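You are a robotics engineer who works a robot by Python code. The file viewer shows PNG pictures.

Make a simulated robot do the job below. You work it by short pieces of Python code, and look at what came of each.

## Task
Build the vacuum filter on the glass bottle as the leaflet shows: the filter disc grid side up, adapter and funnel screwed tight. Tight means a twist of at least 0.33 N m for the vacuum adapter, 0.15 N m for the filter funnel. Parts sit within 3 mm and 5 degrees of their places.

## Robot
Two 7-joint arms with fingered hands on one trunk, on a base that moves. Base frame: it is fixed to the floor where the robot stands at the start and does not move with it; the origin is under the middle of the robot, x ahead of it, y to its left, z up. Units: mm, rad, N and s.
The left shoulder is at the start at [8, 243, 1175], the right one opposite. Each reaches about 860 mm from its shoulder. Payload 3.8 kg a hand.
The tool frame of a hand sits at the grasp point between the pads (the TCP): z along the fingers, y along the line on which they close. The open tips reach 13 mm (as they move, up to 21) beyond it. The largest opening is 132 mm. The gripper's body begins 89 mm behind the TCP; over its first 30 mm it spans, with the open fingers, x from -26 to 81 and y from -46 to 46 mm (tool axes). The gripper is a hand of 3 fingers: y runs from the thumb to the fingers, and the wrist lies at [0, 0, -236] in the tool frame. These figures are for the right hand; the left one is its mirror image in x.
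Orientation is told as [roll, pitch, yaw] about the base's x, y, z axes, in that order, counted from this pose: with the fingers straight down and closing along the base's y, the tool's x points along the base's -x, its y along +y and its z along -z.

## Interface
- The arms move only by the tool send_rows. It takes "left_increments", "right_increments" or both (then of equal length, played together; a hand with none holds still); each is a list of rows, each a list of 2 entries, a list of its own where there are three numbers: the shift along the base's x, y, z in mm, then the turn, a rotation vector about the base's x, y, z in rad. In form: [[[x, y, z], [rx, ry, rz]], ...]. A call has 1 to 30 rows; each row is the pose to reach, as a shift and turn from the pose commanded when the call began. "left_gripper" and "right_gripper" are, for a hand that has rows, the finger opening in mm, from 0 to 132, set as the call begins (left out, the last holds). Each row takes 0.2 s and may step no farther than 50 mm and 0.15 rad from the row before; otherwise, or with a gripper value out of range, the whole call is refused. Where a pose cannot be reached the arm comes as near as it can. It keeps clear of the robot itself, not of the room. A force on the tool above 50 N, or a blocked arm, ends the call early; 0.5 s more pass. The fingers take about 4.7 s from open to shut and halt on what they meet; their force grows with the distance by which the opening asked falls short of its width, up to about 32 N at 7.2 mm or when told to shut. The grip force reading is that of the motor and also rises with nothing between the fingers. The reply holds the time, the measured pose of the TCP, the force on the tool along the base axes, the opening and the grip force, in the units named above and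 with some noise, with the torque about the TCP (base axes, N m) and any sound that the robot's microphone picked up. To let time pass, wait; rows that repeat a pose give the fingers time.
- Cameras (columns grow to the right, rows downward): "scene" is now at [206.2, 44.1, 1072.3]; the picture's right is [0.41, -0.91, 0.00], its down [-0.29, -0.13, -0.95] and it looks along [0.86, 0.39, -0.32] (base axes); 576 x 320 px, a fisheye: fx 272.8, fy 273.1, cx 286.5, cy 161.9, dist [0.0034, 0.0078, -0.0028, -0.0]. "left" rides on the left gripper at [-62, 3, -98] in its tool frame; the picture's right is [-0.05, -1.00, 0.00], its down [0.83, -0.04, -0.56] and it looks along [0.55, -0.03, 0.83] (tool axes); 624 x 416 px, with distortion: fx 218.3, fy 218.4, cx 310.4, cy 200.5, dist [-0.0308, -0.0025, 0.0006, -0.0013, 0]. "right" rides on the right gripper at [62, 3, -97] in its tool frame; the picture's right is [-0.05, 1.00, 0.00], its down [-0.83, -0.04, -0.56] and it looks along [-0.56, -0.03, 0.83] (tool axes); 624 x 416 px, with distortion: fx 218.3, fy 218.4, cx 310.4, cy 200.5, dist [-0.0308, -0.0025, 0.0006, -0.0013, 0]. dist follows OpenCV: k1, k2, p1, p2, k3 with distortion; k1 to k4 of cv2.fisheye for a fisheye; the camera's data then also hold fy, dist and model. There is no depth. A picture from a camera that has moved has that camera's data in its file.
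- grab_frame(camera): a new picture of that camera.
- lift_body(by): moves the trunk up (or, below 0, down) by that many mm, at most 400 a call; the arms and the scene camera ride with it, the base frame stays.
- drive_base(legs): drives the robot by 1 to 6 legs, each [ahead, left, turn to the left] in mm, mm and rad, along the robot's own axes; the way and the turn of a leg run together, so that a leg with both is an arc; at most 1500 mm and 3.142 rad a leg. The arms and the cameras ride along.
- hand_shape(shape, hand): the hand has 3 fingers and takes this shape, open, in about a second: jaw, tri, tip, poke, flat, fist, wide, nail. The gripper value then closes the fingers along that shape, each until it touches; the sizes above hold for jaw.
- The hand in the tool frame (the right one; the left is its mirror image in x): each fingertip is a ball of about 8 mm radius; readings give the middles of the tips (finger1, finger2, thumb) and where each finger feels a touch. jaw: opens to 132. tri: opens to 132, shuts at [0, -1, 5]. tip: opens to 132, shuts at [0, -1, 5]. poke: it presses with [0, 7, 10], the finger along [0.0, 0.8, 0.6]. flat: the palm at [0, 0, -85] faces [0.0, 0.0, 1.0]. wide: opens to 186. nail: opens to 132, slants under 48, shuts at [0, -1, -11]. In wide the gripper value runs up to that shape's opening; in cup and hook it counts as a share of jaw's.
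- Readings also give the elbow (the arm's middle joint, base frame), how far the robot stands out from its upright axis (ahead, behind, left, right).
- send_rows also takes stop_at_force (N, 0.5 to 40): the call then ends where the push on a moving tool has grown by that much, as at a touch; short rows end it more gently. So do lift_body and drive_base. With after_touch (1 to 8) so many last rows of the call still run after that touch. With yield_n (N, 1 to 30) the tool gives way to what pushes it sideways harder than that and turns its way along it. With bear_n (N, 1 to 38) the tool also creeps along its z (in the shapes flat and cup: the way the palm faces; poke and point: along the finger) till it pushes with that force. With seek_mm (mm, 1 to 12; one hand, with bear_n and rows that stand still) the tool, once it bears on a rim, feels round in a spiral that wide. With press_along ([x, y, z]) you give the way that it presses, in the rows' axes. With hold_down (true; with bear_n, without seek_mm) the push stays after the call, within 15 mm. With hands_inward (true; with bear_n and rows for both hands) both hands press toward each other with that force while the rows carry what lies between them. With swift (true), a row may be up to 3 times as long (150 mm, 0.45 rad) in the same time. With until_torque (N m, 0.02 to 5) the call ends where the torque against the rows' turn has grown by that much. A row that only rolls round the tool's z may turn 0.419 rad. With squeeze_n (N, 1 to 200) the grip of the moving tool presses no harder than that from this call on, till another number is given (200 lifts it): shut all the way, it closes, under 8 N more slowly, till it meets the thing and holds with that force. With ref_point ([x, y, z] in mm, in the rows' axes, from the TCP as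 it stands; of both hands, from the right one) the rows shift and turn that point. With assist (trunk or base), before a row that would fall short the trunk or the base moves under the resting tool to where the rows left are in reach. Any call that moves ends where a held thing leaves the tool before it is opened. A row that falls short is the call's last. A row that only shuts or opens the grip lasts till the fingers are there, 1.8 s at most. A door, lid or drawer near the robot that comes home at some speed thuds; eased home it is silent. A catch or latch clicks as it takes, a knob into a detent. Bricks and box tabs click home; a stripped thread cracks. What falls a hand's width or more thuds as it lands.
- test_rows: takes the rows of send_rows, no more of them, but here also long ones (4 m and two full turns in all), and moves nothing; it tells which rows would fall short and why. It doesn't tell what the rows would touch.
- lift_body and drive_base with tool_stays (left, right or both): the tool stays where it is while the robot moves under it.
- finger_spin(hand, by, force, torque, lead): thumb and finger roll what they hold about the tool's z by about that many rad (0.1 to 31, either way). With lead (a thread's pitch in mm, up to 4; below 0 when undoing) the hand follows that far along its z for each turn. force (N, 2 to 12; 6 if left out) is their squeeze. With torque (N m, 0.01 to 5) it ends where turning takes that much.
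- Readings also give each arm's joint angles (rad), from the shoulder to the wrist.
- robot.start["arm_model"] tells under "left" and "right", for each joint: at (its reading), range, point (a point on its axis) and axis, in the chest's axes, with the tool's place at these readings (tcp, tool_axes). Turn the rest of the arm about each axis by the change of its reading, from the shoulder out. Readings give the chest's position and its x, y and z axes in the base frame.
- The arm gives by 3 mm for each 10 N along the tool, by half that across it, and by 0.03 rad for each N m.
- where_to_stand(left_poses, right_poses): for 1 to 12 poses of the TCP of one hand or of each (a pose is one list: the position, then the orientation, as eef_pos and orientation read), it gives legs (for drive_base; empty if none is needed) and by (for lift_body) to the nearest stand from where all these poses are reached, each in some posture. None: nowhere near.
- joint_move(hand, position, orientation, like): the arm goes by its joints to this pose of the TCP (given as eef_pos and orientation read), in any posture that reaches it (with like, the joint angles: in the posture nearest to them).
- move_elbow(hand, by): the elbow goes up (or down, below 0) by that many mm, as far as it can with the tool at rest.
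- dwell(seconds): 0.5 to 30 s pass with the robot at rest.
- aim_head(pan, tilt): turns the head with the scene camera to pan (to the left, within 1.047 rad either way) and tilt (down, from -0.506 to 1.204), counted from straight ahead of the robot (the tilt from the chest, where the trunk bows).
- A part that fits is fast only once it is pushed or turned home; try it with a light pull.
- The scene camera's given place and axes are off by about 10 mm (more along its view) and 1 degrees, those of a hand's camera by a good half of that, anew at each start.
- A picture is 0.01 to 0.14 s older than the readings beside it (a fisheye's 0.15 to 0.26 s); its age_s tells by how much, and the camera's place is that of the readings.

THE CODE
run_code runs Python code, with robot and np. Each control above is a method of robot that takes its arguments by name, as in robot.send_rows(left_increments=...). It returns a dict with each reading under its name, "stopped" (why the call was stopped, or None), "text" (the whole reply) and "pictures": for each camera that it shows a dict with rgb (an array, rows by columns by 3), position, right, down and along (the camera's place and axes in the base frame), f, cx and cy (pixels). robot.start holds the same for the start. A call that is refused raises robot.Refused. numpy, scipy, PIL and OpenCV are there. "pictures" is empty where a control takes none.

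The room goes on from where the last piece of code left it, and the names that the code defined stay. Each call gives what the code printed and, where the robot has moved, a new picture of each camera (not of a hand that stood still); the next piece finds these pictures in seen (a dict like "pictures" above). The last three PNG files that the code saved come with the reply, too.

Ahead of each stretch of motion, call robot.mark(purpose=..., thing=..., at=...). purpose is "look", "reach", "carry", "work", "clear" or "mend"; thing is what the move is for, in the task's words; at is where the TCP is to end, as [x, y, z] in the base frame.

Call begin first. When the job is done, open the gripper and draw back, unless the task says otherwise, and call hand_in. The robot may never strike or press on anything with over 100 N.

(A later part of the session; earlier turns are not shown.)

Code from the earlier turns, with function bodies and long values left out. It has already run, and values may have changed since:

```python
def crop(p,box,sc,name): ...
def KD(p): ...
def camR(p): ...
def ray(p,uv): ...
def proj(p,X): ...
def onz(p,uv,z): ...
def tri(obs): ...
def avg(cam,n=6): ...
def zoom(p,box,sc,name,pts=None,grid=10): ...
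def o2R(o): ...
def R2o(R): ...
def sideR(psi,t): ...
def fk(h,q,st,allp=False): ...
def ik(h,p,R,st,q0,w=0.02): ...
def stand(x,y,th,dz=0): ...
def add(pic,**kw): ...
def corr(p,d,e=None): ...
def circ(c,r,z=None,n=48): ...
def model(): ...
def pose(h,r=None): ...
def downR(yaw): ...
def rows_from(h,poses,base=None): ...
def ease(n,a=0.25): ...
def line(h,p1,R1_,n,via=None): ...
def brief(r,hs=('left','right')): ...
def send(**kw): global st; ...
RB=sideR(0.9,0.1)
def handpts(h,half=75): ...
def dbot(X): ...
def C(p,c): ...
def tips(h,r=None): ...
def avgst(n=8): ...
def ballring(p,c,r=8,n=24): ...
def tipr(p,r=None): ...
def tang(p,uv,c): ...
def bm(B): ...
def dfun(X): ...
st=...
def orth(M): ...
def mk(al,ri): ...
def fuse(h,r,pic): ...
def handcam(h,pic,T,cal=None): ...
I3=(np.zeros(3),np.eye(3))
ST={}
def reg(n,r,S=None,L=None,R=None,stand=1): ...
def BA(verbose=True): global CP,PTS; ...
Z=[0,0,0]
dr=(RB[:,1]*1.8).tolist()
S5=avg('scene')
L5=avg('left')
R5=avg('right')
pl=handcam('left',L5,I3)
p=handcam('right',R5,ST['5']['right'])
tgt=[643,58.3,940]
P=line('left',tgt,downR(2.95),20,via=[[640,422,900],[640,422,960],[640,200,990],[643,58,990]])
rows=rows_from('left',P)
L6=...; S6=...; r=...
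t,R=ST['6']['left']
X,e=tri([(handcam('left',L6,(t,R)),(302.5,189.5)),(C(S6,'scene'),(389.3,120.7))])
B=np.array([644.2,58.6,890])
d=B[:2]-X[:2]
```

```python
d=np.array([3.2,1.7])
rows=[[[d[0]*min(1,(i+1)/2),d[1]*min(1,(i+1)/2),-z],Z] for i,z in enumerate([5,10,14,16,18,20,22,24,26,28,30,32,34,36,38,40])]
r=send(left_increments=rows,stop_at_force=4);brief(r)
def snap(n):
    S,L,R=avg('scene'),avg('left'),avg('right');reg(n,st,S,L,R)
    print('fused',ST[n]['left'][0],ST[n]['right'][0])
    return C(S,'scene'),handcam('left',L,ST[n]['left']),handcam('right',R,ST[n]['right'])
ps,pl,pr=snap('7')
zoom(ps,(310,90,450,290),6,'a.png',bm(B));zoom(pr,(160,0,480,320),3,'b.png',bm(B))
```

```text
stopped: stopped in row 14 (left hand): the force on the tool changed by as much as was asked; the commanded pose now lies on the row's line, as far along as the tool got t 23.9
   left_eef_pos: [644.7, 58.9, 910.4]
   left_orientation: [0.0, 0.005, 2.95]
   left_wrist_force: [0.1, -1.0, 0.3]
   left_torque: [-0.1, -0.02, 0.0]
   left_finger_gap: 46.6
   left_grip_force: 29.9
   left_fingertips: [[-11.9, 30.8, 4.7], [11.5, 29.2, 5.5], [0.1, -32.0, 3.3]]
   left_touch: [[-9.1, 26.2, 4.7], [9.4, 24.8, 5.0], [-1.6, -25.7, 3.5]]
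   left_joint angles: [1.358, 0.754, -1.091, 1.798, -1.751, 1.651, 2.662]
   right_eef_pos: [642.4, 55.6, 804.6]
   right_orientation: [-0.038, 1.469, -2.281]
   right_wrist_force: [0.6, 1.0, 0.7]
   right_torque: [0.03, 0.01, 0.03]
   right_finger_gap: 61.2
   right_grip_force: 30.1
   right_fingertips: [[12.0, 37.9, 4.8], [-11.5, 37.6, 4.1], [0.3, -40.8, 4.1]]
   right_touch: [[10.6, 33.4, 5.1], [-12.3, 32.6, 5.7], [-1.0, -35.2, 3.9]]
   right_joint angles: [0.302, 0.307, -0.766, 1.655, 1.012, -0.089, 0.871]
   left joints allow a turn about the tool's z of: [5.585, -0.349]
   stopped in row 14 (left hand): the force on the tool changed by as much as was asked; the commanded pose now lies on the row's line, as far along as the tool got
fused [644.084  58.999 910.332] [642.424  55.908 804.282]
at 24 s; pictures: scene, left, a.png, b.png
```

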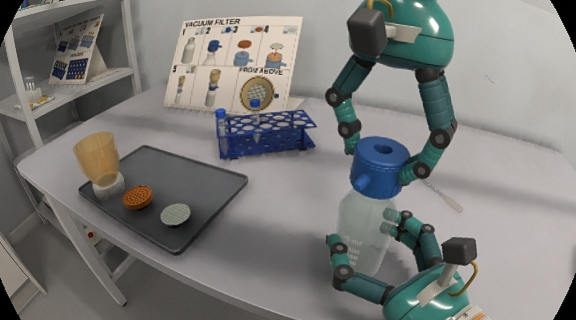

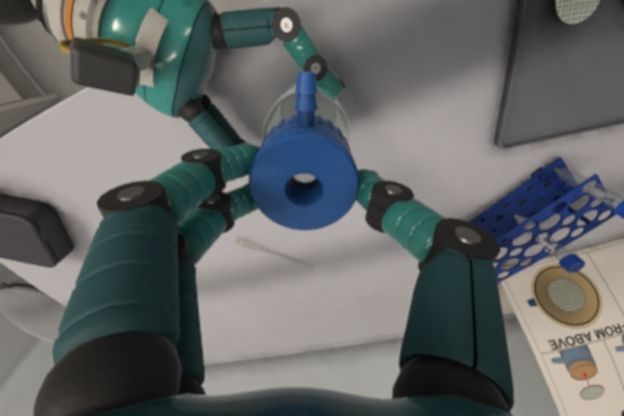

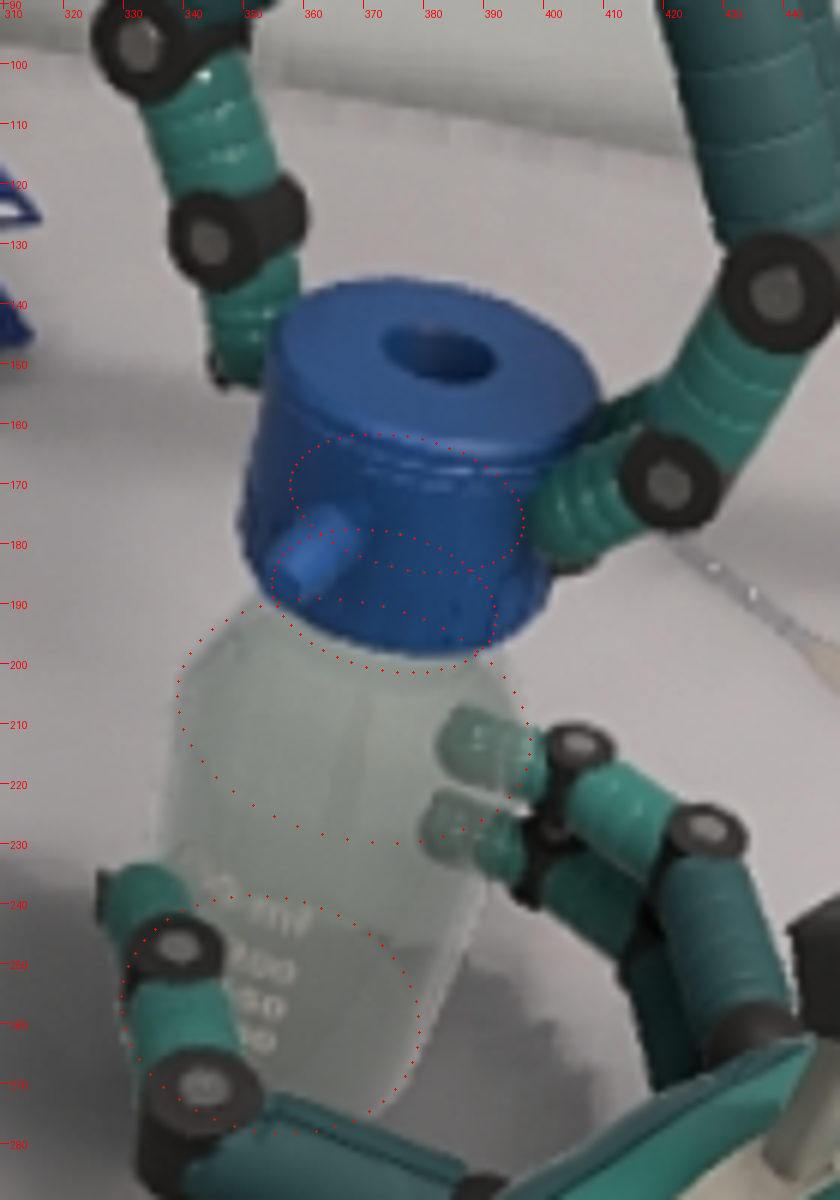

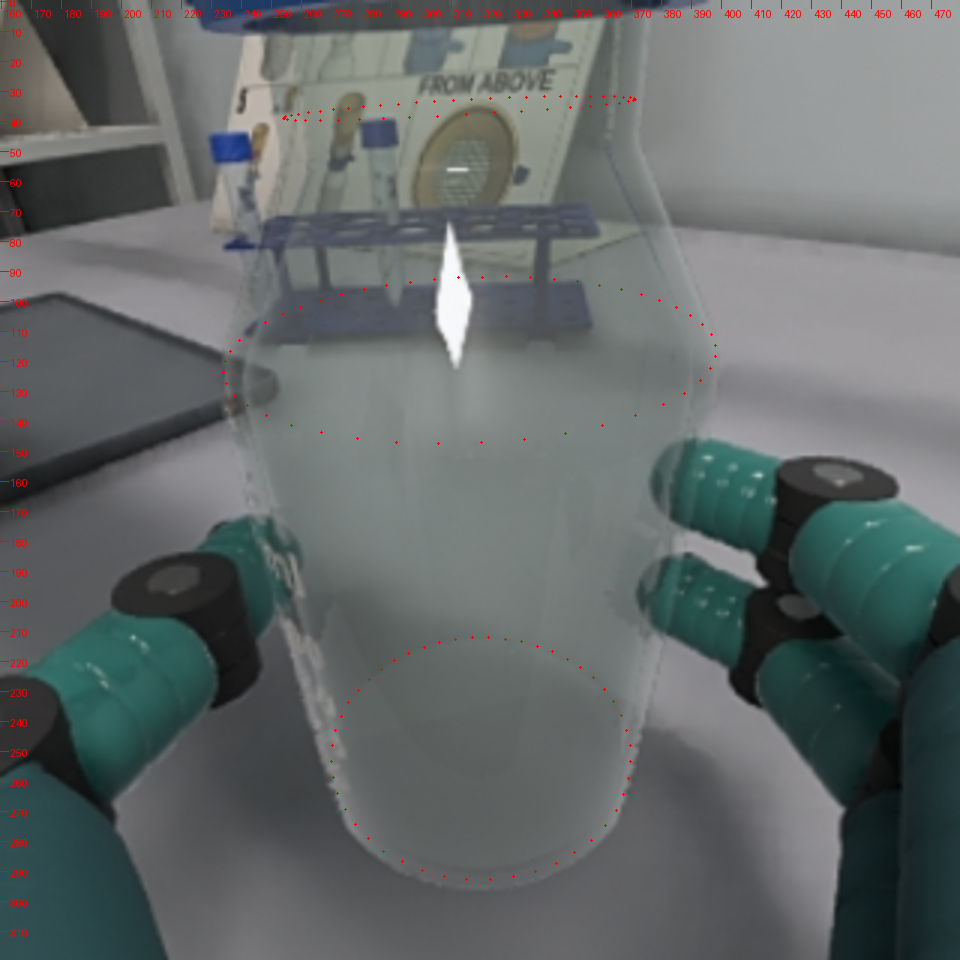

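```python
robot.mark(purpose='work',thing='vacuum adapter',at=[644,59,905])
OFF=np.array([-1.0,1.5,0])
def turn(total,step,tq,bear=4,**kw):
    n=int(np.ceil(abs(total)/step));_,R=pose('left')
    a=dict(left_increments=[[Z,[0,0,-total*(i+1)/n]] for i in range(n)],ref_point=(R@OFF).tolist(),**kw)
    if tq: a['until_torque']=tq
    if bear: a['bear_n']=bear
    return send(**a)
r=turn(3.0,0.12,0.16,squeeze_n=18);brief(r)
ps,pl,pr=snap('8')
zoom(ps,(310,90,450,290),6,'a.png');zoom(pr,(160,0,480,320),3,'b.png',bm(B))
```

```text
stopped: None t 29.3
   left_eef_pos: [642.1, 56.4, 907.8]
   left_orientation: [0.003, 0.005, -0.048]
   left_wrist_force: [-1.1, 0.7, 2.8]
   left_torque: [0.02, -0.04, 0.09]
   left_finger_gap: 46.4
   left_grip_force: 17.4
   left_fingertips: [[-11.9, 30.8, 4.7], [11.5, 29.2, 5.5], [0.6, -33.0, 4.2]]
   left_touch: [[-9.8, 26.1, 4.7], [10.0, 25.4, 5.9], [-0.7, -27.5, 4.1]]
   left_joint angles: [1.45, 0.782, -1.218, 1.794, -1.676, 1.557, -0.321]
   right_eef_pos: [642.6, 55.0, 804.7]
   right_orientation: [-0.053, 1.468, -2.295]
   right_wrist_force: [1.0, -1.1, 0.1]
   right_torque: [0.08, 0.08, -0.06]
   right_finger_gap: 61.2
   right_grip_force: 30.3
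   right_fingertips: [[12.0, 37.9, 4.8], [-11.5, 37.6, 4.1], [0.3, -39.9, 4.3]]
   right_touch: [[12.7, 32.1, 4.0], [-12.0, 32.9, 4.7], [0.1, -35.2, 3.1]]
   right_joint angles: [0.298, 0.305, -0.763, 1.655, 1.011, -0.091, 0.869]
   left joints allow a turn about the tool's z of: [2.618, -3.316]
fused [641.999  56.559 908.114] [642.508  55.359 804.371]
at 29 s; pictures: scene, left, a.png, b.png
```

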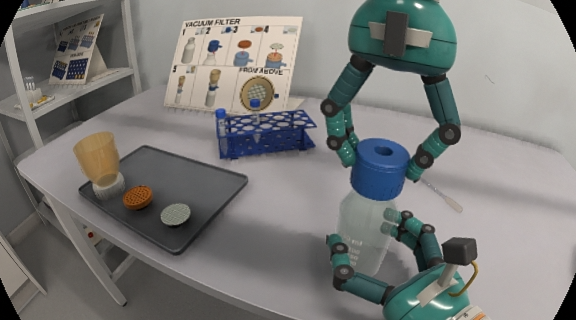

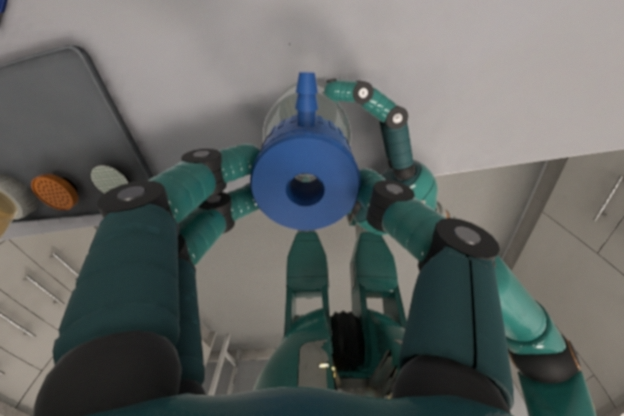

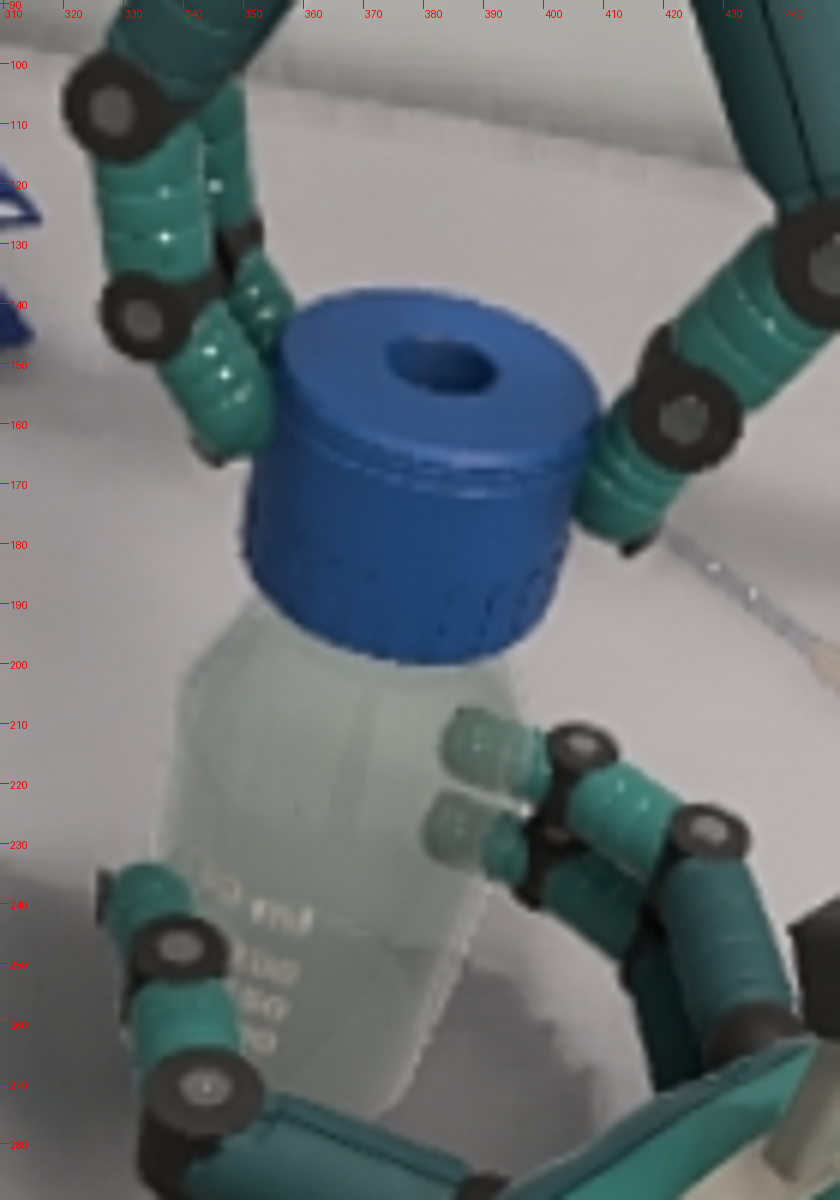

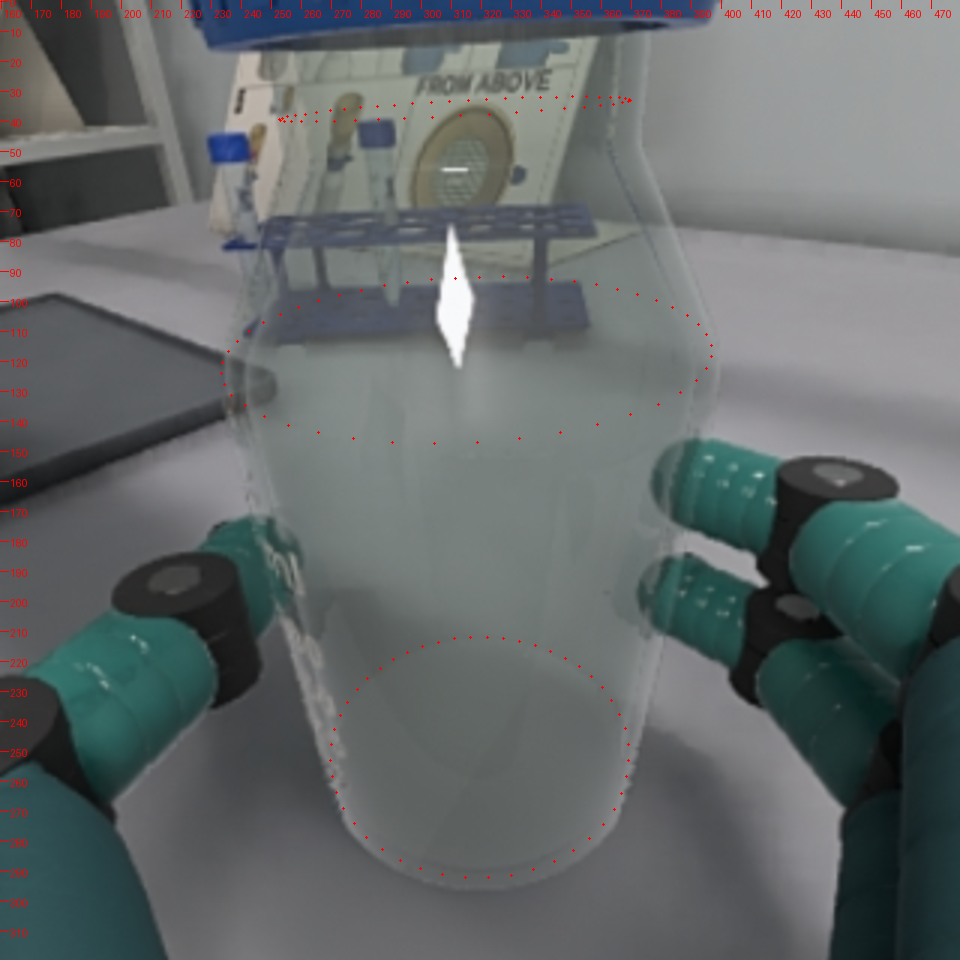

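```python
OFF=np.array([-1.0,0.8,0])
r=turn(2.55,0.12,0.14);brief(r)
ps,pl,pr=snap('9')
zoom(ps,(310,90,450,290),6,'a.png');zoom(pr,(160,0,480,320),3,'b.png',bm(B))
```

```text
stopped: None t 34.1
   left_eef_pos: [644.8, 58.8, 907.2]
   left_orientation: [-0.002, 0.004, -2.597]
   left_wrist_force: [0.7, 1.1, 3.2]
   left_torque: [0.03, 0.06, 0.06]
   left_finger_gap: 46.4
   left_grip_force: 18.3
   left_fingertips: [[-11.9, 30.8, 4.7], [11.5, 29.2, 5.5], [0.6, -33.0, 4.2]]
   left_touch: [[-10.2, 26.0, 4.4], [9.5, 25.1, 4.1], [-1.2, -27.1, 3.1]]
   left_joint angles: [1.496, 0.803, -1.288, 1.798, -1.651, 1.497, -2.868]
   right_eef_pos: [642.2, 55.1, 804.6]
   right_orientation: [-0.035, 1.47, -2.277]
   right_wrist_force: [0.0, -0.8, -0.1]
   right_torque: [-0.03, -0.01, -0.05]
   right_finger_gap: 61.2
   right_grip_force: 30.1
   right_fingertips: [[12.0, 37.9, 4.8], [-11.5, 37.6, 4.1], [0.0, -41.7, 3.9]]
   right_touch: [[11.1, 32.4, 5.5], [-12.5, 33.5, 5.5], [0.4, -34.7, 4.1]]
   right_joint angles: [0.298, 0.305, -0.764, 1.656, 1.009, -0.089, 0.869]
   left joints allow a turn about the tool's z of: [0.0, -5.934]
fused [643.635  59.206 907.414] [642.221  55.449 804.307]
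at 34 s; pictures: scene, left, a.png, b.png
```

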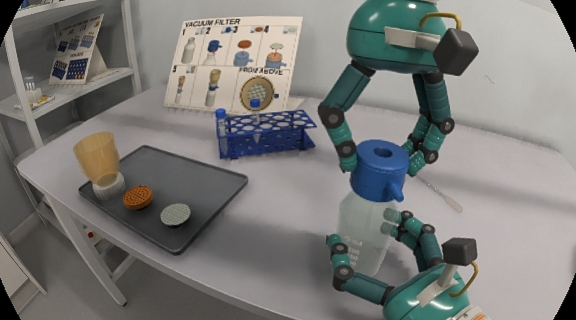

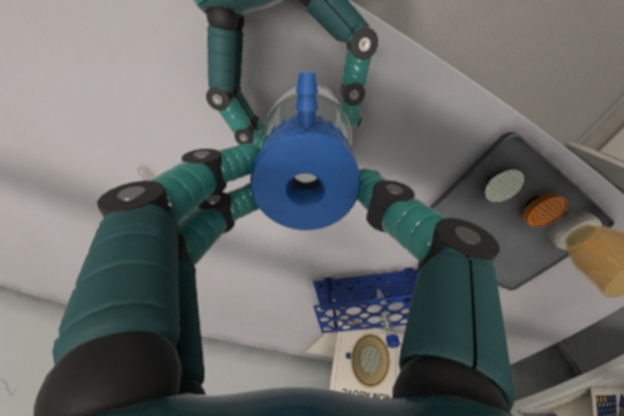

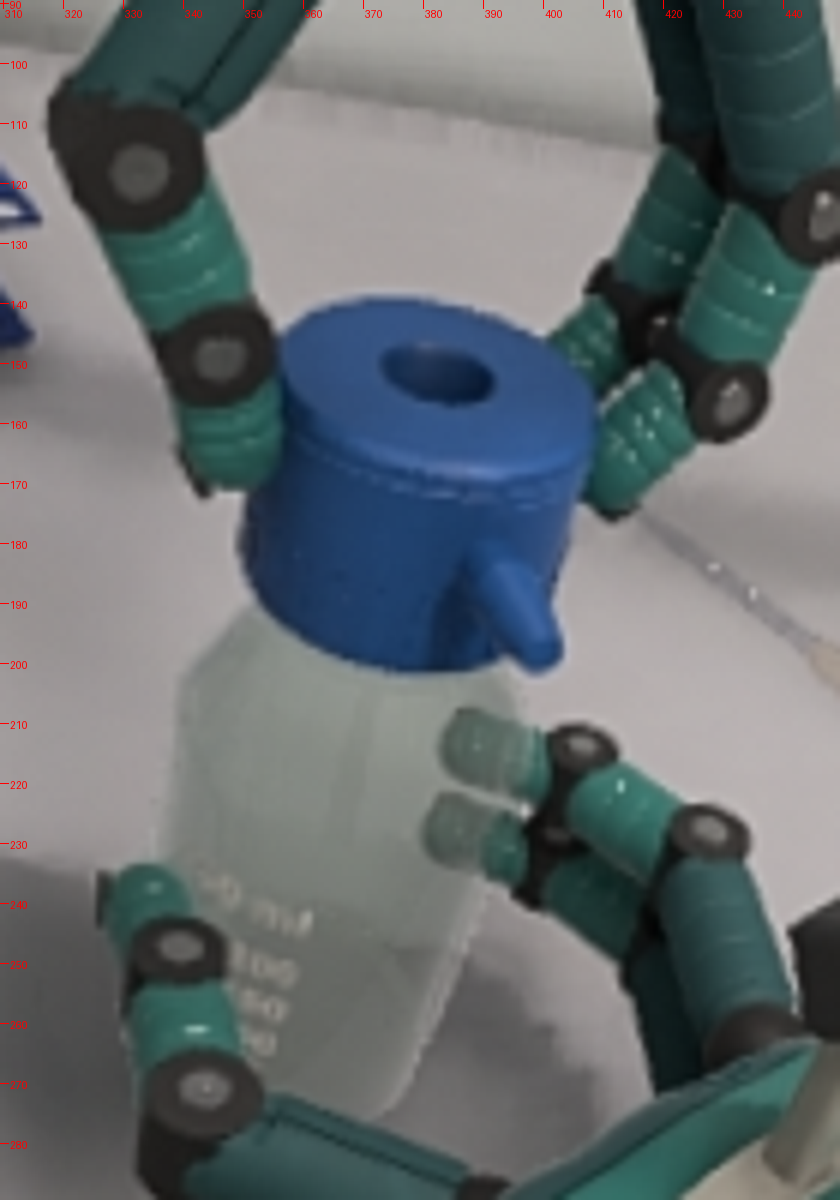

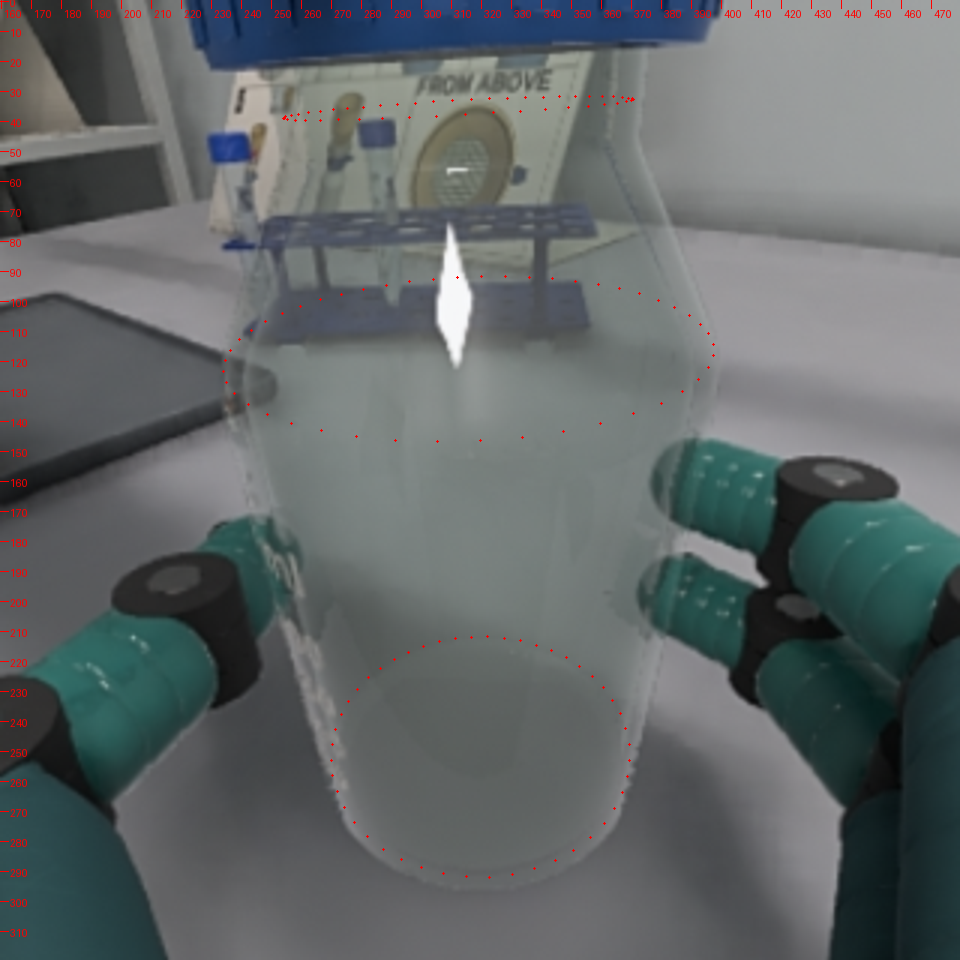

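```python
def rewind(total,lift,opening,end=(0,0,0)):
    e=np.array(end,float);up=np.array([e[0],e[1],lift])
    rows=[[Z,Z],[(up*0.5).tolist(),[0,0,0.05]],[up.tolist(),[0,0,0.19]]]
    n=int(np.ceil((total-0.19-0.08)/0.40))
    rows+=[[up.tolist(),[0,0,0.19+(total-0.27)*(i+1)/n]] for i in range(n)]
    rows+=[[(up*0.7+e*0.3).tolist(),[0,0,total]],[(up*0.3+e*0.7).tolist(),[0,0,total]],[e.tolist(),[0,0,total]]]
    return send(left_increments=rows,left_gripper=opening)
r=rewind(5.70,16,68,end=(-0.8,-1.0,1.0));brief(r,('left',))
ps,pl,pr=snap('10')
zoom(ps,(310,90,450,290),6,'a.png')
zoom(handcam('left',ST['10']['pics']['L'],I3),(200,60,420,260),5,'b.png',np.vstack([circ([0,0,-7],26.5),circ([0,0,-7],9.3)]))
```

```text
stopped: None t 39.3
   left_eef_pos: [643.8, 57.9, 906.7]
   left_orientation: [-0.002, 0.003, 3.102]
   left_wrist_force: [0.0, 0.5, -0.1]
   left_torque: [0.02, 0.01, 0.03]
   left_finger_gap: 68.2
   left_grip_force: 0.2
   left_fingertips: [[-11.8, 42.0, 5.7], [11.7, 41.8, 5.7], [-0.2, -43.7, 4.9]]
   left_joint angles: [1.368, 0.754, -1.117, 1.799, -1.745, 1.634, 2.82]
   left joints allow a turn about the tool's z of: [5.76, -0.175]
fused [642.732  58.401 906.673] [642.321  55.733 804.282]
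at 39 s; pictures: scene, left, a.png, b.png
```

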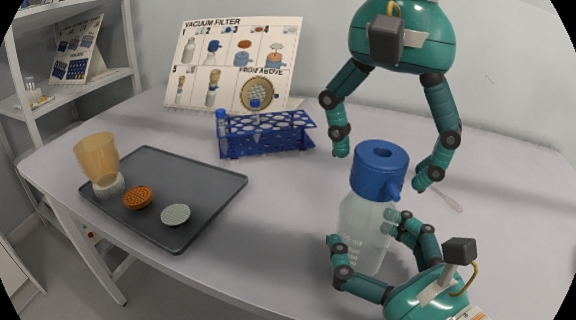

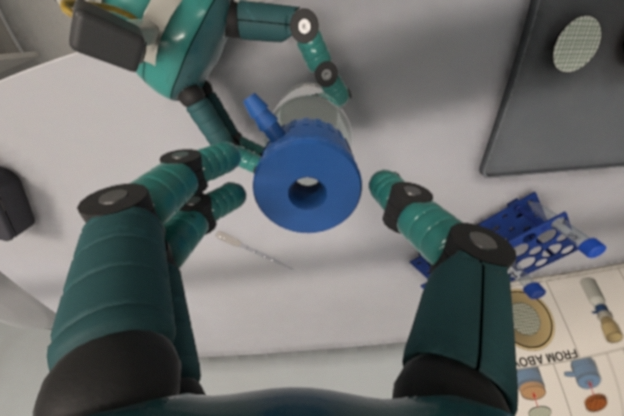

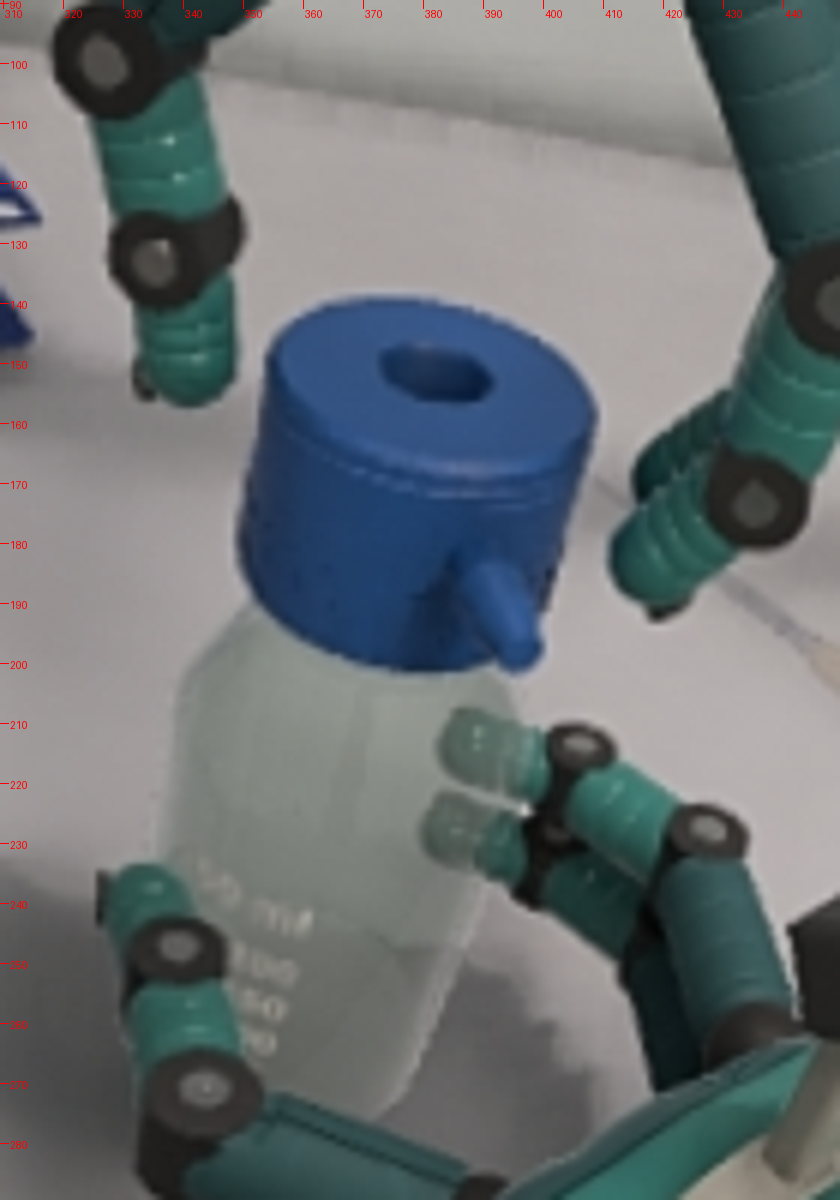

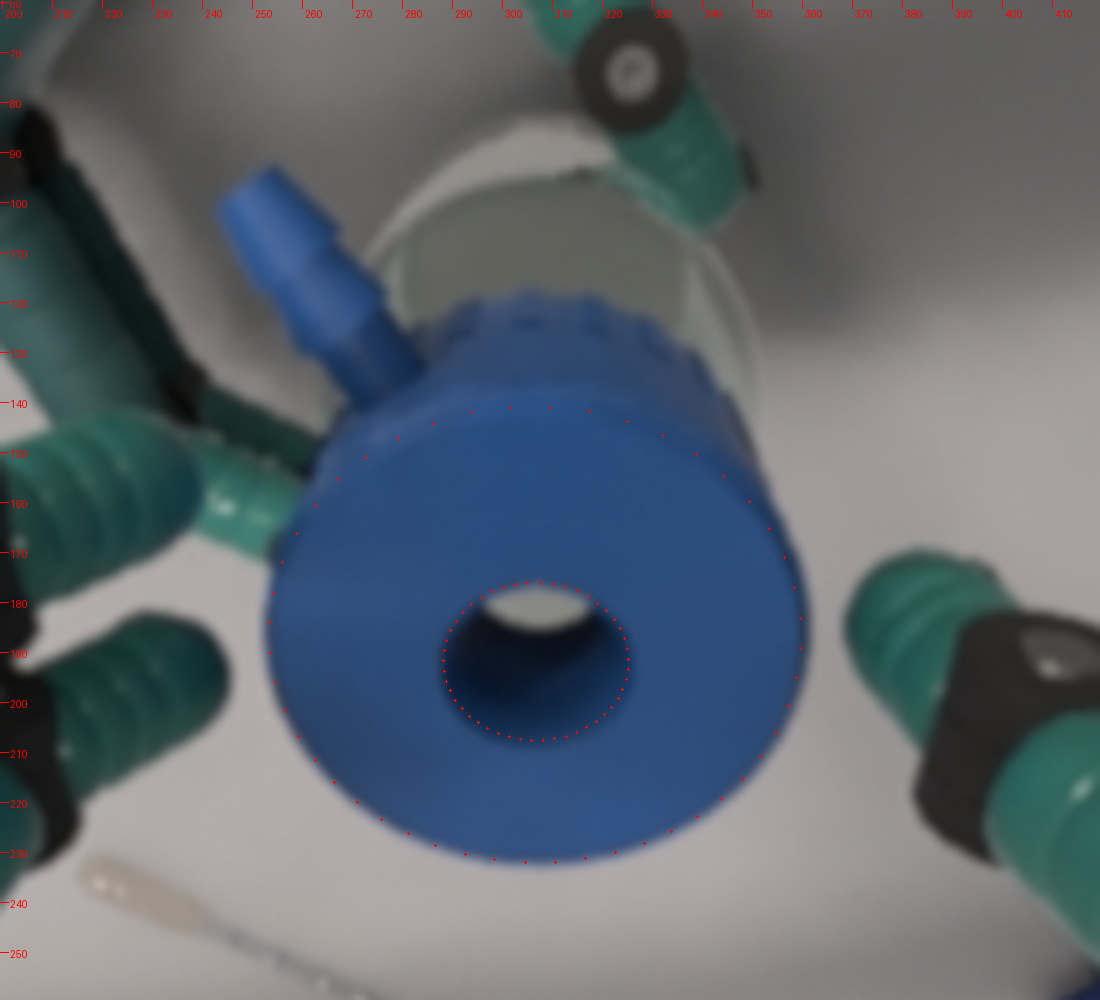

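```python
r=send(left_increments=[[Z,Z]]*2,left_gripper=0,squeeze_n=22);print(r['left_finger_gap'],r['left_grip_force'],r['left_wrist_force'],r['left_torque'])
OFF=np.array([0,0.3,0])
r=turn(3.0,0.11,0.17);brief(r)
ps,pl,pr=snap('11')
zoom(ps,(310,90,450,290),6,'a.png');zoom(pr,(160,0,480,320),3,'b.png',bm(B))
```

```text
46.1 21.9 [-0.6, 0.6, 0.9] [0.0, 0.0, -0.03]
stopped: None t 47.1
   left_eef_pos: [642.7, 58.2, 904.4]
   left_orientation: [0.004, 0.0, 0.1]
   left_wrist_force: [0.7, 2.0, 4.2]
   left_torque: [0.02, -0.03, 0.06]
   left_finger_gap: 45.8
   left_grip_force: 22.3
   left_fingertips: [[-12.7, 30.9, 5.3], [12.4, 30.3, 4.6], [1.1, -31.9, 4.0]]
   left_touch: [[-11.0, 25.8, 4.6], [10.2, 25.3, 5.2], [-1.4, -26.5, 3.5]]
   left_joint angles: [1.454, 0.785, -1.241, 1.794, -1.681, 1.536, -0.173]
   right_eef_pos: [642.1, 54.9, 804.6]
   right_orientation: [-0.039, 1.47, -2.282]
   right_wrist_force: [0.0, -1.5, 0.0]
   right_torque: [0.0, 0.01, -0.06]
   right_finger_gap: 61.3
   right_grip_force: 30.0
   right_fingertips: [[12.0, 37.9, 4.8], [-11.5, 37.6, 4.1], [0.0, -41.7, 3.9]]
   right_touch: [[12.0, 33.0, 5.4], [-11.2, 32.9, 5.2], [0.3, -35.8, 3.9]]
   right_joint angles: [0.298, 0.305, -0.764, 1.655, 1.011, -0.089, 0.869]
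   left joints allow a turn about the tool's z of: [2.793, -3.142]
fused [642.152  57.814 904.535] [642.132  55.242 804.309]
at 47 s; pictures: scene, left, a.png, b.png
```

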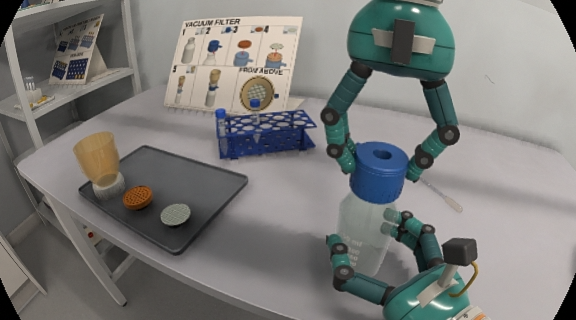

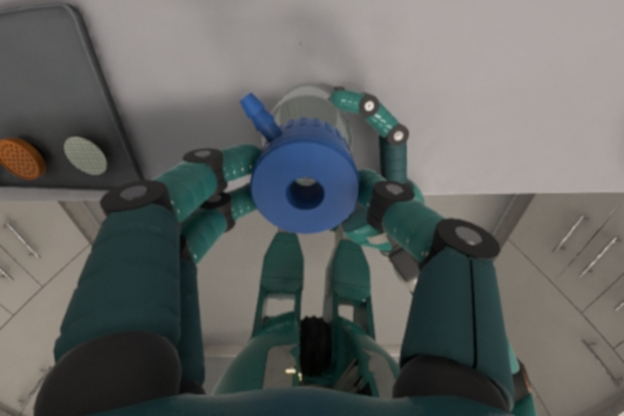

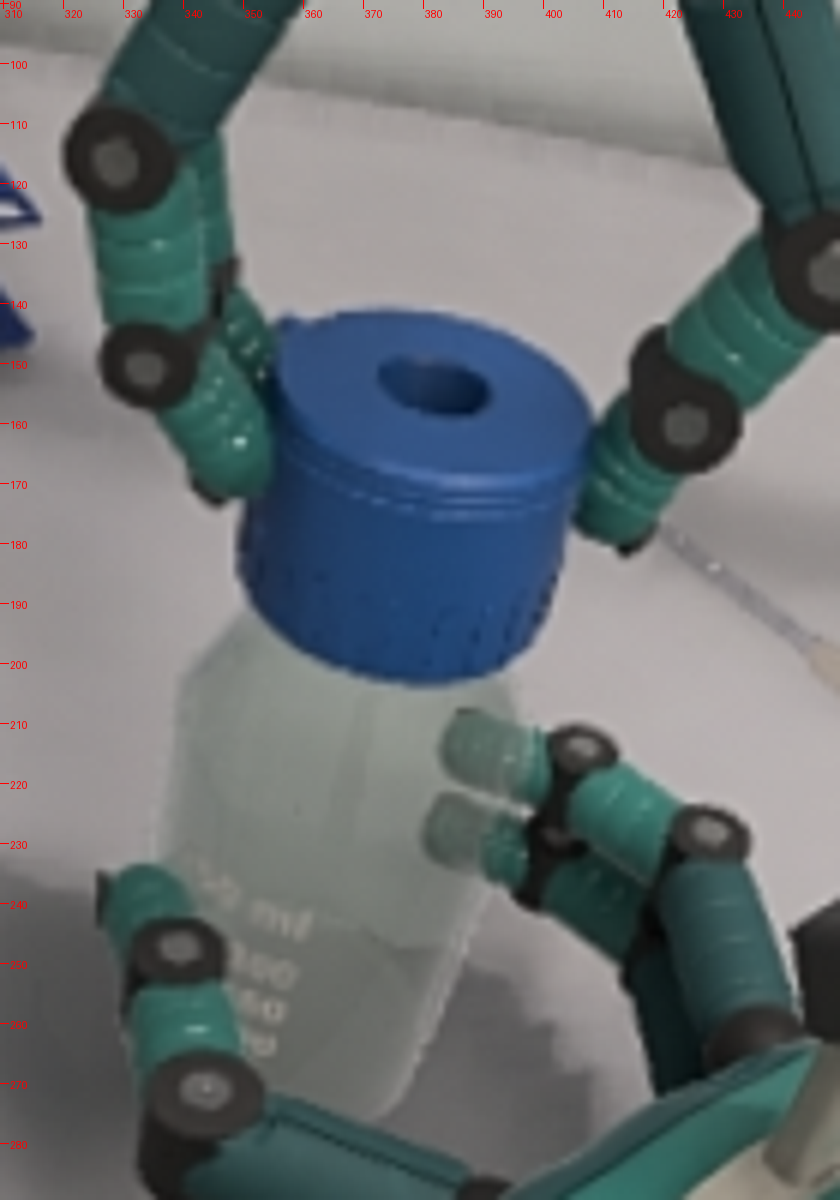

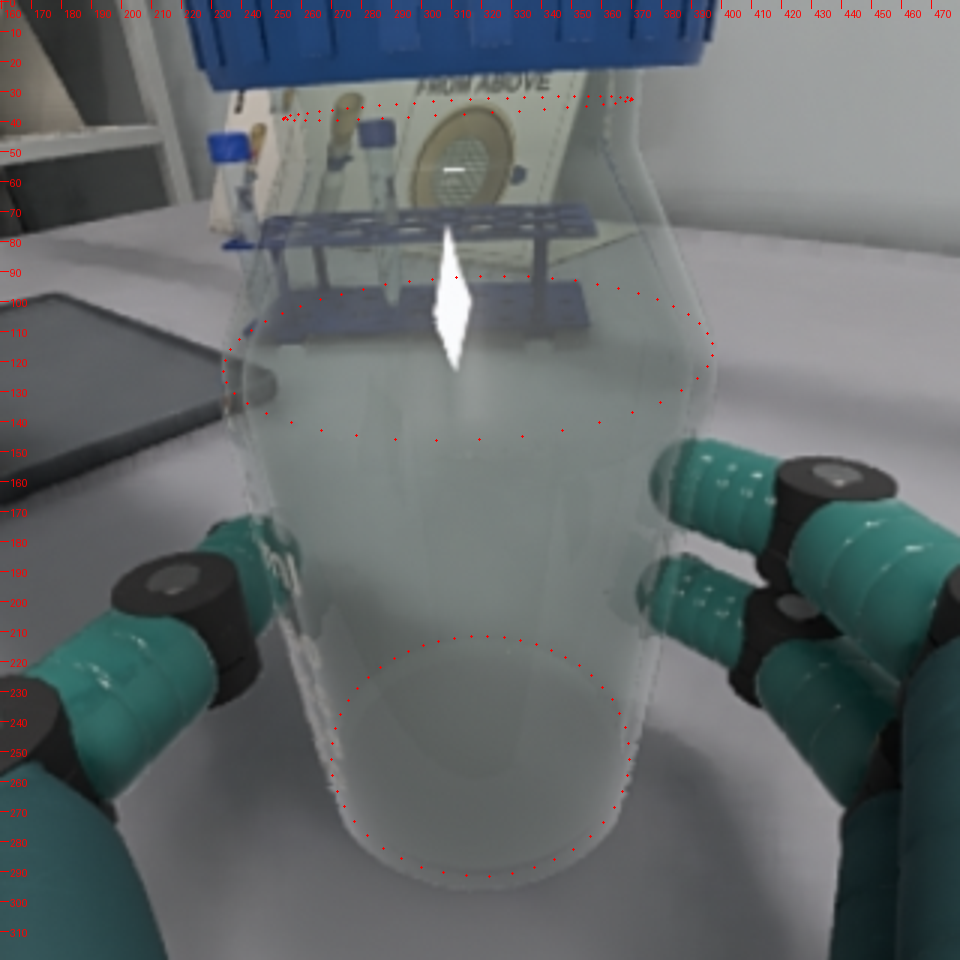

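```python
r=turn(2.5,0.10,0.12);brief(r)
ps,pl,pr=snap('12')
zoom(ps,(310,90,450,290),6,'a.png');zoom(pr,(160,0,480,320),3,'b.png',bm(B))
```

```text
stopped: stopped in row 8 (left hand): the torque grew by the amount asked; the commanded pose is now the measured one t 49.0
   left_eef_pos: [642.5, 57.3, 904.2]
   left_orientation: [0.006, 0.006, -0.475]
   left_wrist_force: [-0.5, 0.9, 1.0]
   left_torque: [0.0, -0.03, -0.25]
   left_finger_gap: 45.8
   left_grip_force: 21.9
   left_fingertips: [[-12.7, 30.9, 5.3], [12.4, 30.3, 4.6], [1.1, -31.9, 4.0]]
   left_touch: [[-11.2, 25.8, 5.4], [10.3, 24.6, 5.7], [-0.5, -27.3, 3.6]]
   left_joint angles: [1.468, 0.787, -1.257, 1.794, -1.67, 1.527, -0.742]
   right_eef_pos: [641.9, 54.8, 804.6]
   right_orientation: [-0.035, 1.47, -2.278]
   right_wrist_force: [-0.3, -0.4, 0.2]
   right_torque: [-0.01, -0.03, 0.21]
   right_finger_gap: 61.3
   right_grip_force: 29.9
   right_fingertips: [[11.8, 36.8, 5.3], [-11.5, 37.6, 4.1], [0.0, -41.7, 3.9]]
   right_touch: [[11.6, 32.3, 4.6], [-11.3, 33.0, 5.7], [0.1, -36.6, 3.8]]
   right_joint angles: [0.298, 0.307, -0.766, 1.656, 1.011, -0.089, 0.869]
   left joints allow a turn about the tool's z of: [2.269, -3.84]
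   stopped in row 8 (left hand): the torque grew by the amount asked; the commanded pose is now the measured one
fused [642.243  57.975 904.005] [641.957  55.156 804.354]
at 49 s; pictures: scene, left, a.png, b.png
```

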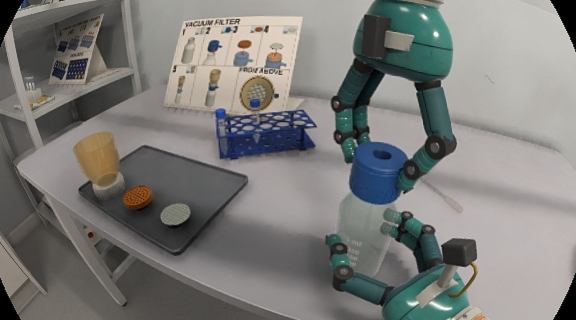

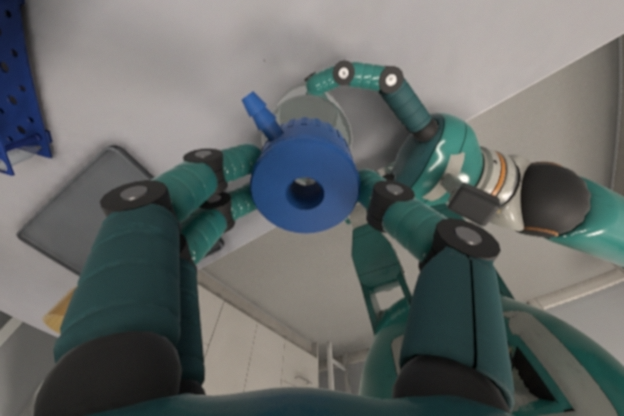

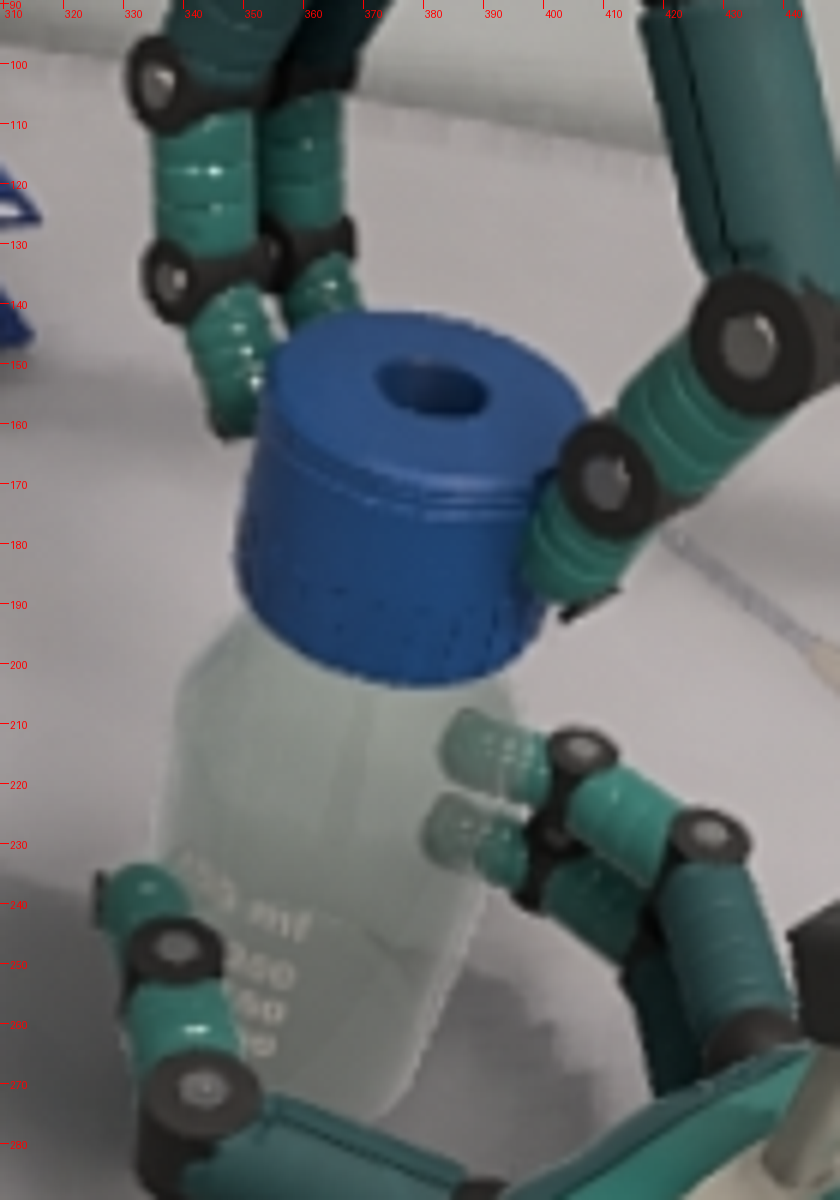

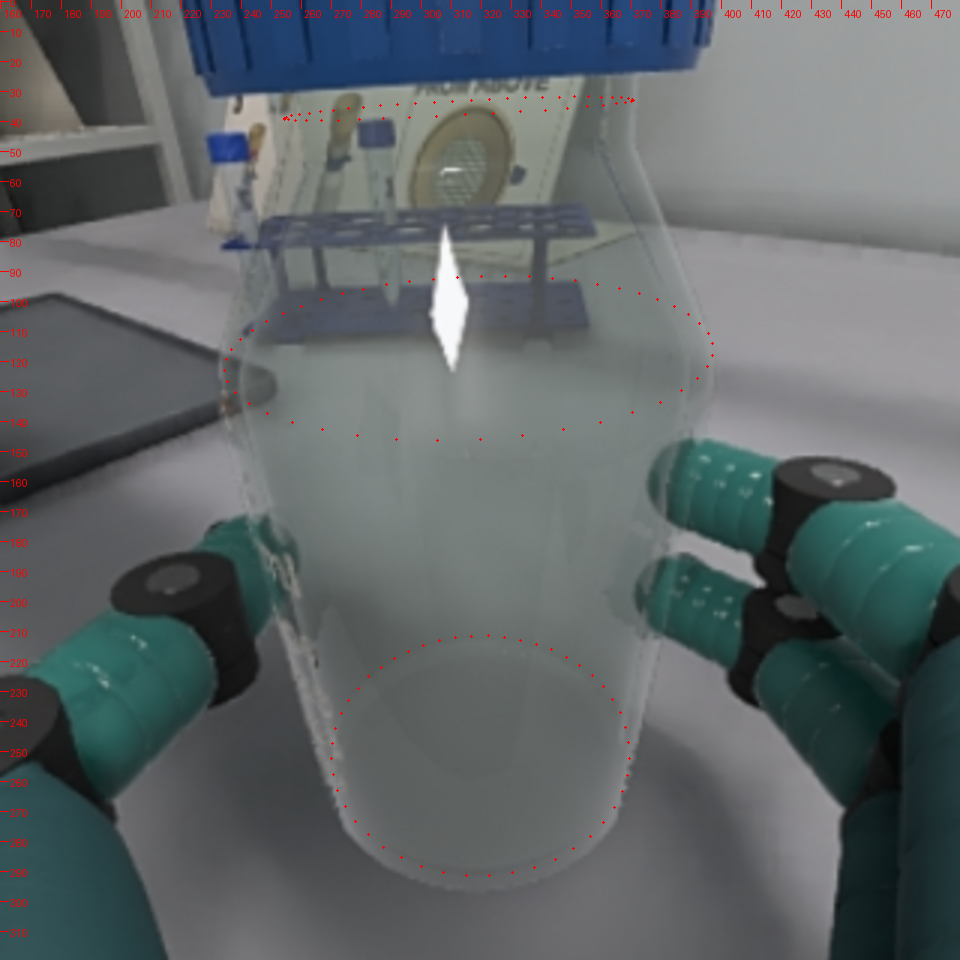

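```python
def tq(r): return (r['left_torque'][2]-r['right_torque'][2])/2
for i,a in enumerate([0.04,0.025,0.02,0.02,0.02,0.02]):
    r=turn(a,0.02,None,bear=None)
    print(a,r['stopped'],r['left_orientation'],r['left_torque'],r['right_torque'],r['left_wrist_force'],[l for l in r['text'].split('\n') if 'sound' in l or 'hear' in l])
    if tq(r)>=0.42 or r['stopped']: break
brief(r)
ps,pl,pr=snap('13')
zoom(ps,(310,90,450,290),6,'a.png');zoom(pr,(160,0,480,320),3,'b.png',bm(B))
```

```text
0.04 None [0.005, 0.004, -0.506] [-0.02, 0.0, 0.0] [-0.02, -0.01, -0.02] [1.1, -0.1, -0.5] []
0.025 None [0.005, 0.003, -0.527] [0.0, 0.02, 0.2] [0.02, 0.01, -0.12] [0.8, -1.0, 0.6] []
0.02 None [0.005, 0.007, -0.543] [0.0, -0.02, 0.3] [0.01, 0.0, -0.23] [0.0, 0.6, -0.1] []
0.02 None [0.005, 0.004, -0.561] [0.02, 0.04, 0.32] [0.04, 0.0, -0.35] [-0.3, -0.1, 1.4] []
0.02 None [0.003, 0.006, -0.579] [0.0, -0.01, 0.39] [0.0, -0.02, -0.34] [1.4, -0.1, 0.1] []
0.02 None [0.005, 0.006, -0.598] [0.0, 0.0, 0.38] [0.02, -0.01, -0.34] [0.1, -0.3, -0.4] []
stopped: None t 52.5
   left_eef_pos: [642.9, 57.2, 904.1]
   left_orientation: [0.005, 0.006, -0.598]
   left_wrist_force: [0.1, -0.3, -0.4]
   left_torque: [0.0, 0.0, 0.38]
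   left_finger_gap: 45.8
   left_grip_force: 22.0
   left_fingertips: [[-12.7, 30.9, 5.3], [12.4, 30.3, 4.6], [1.1, -31.9, 4.0]]
   left_touch: [[-10.2, 26.2, 5.4], [10.4, 25.5, 5.8], [-1.5, -27.5, 4.1]]
   left_joint angles: [1.47, 0.787, -1.26, 1.792, -1.67, 1.524, -0.866]
   right_eef_pos: [641.6, 54.8, 804.6]
   right_orientation: [-0.038, 1.471, -2.293]
   right_wrist_force: [-0.4, -0.1, 1.3]
   right_torque: [0.02, -0.01, -0.34]
   right_finger_gap: 61.4
   right_grip_force: 30.4
   right_fingertips: [[11.8, 36.8, 5.3], [-12.8, 36.9, 5.0], [0.0, -41.7, 3.9]]
   right_touch: [[12.2, 31.7, 5.4], [-12.0, 32.9, 4.4], [-0.1, -35.8, 3.8]]
   right_joint angles: [0.281, 0.288, -0.745, 1.658, 0.993, -0.098, 0.862]
   left joints allow a turn about the tool's z of: [2.094, -3.84]
fused [642.273  57.278 904.108] [641.994  54.979 804.841]
at 53 s; pictures: scene, left, a.png, b.png
```

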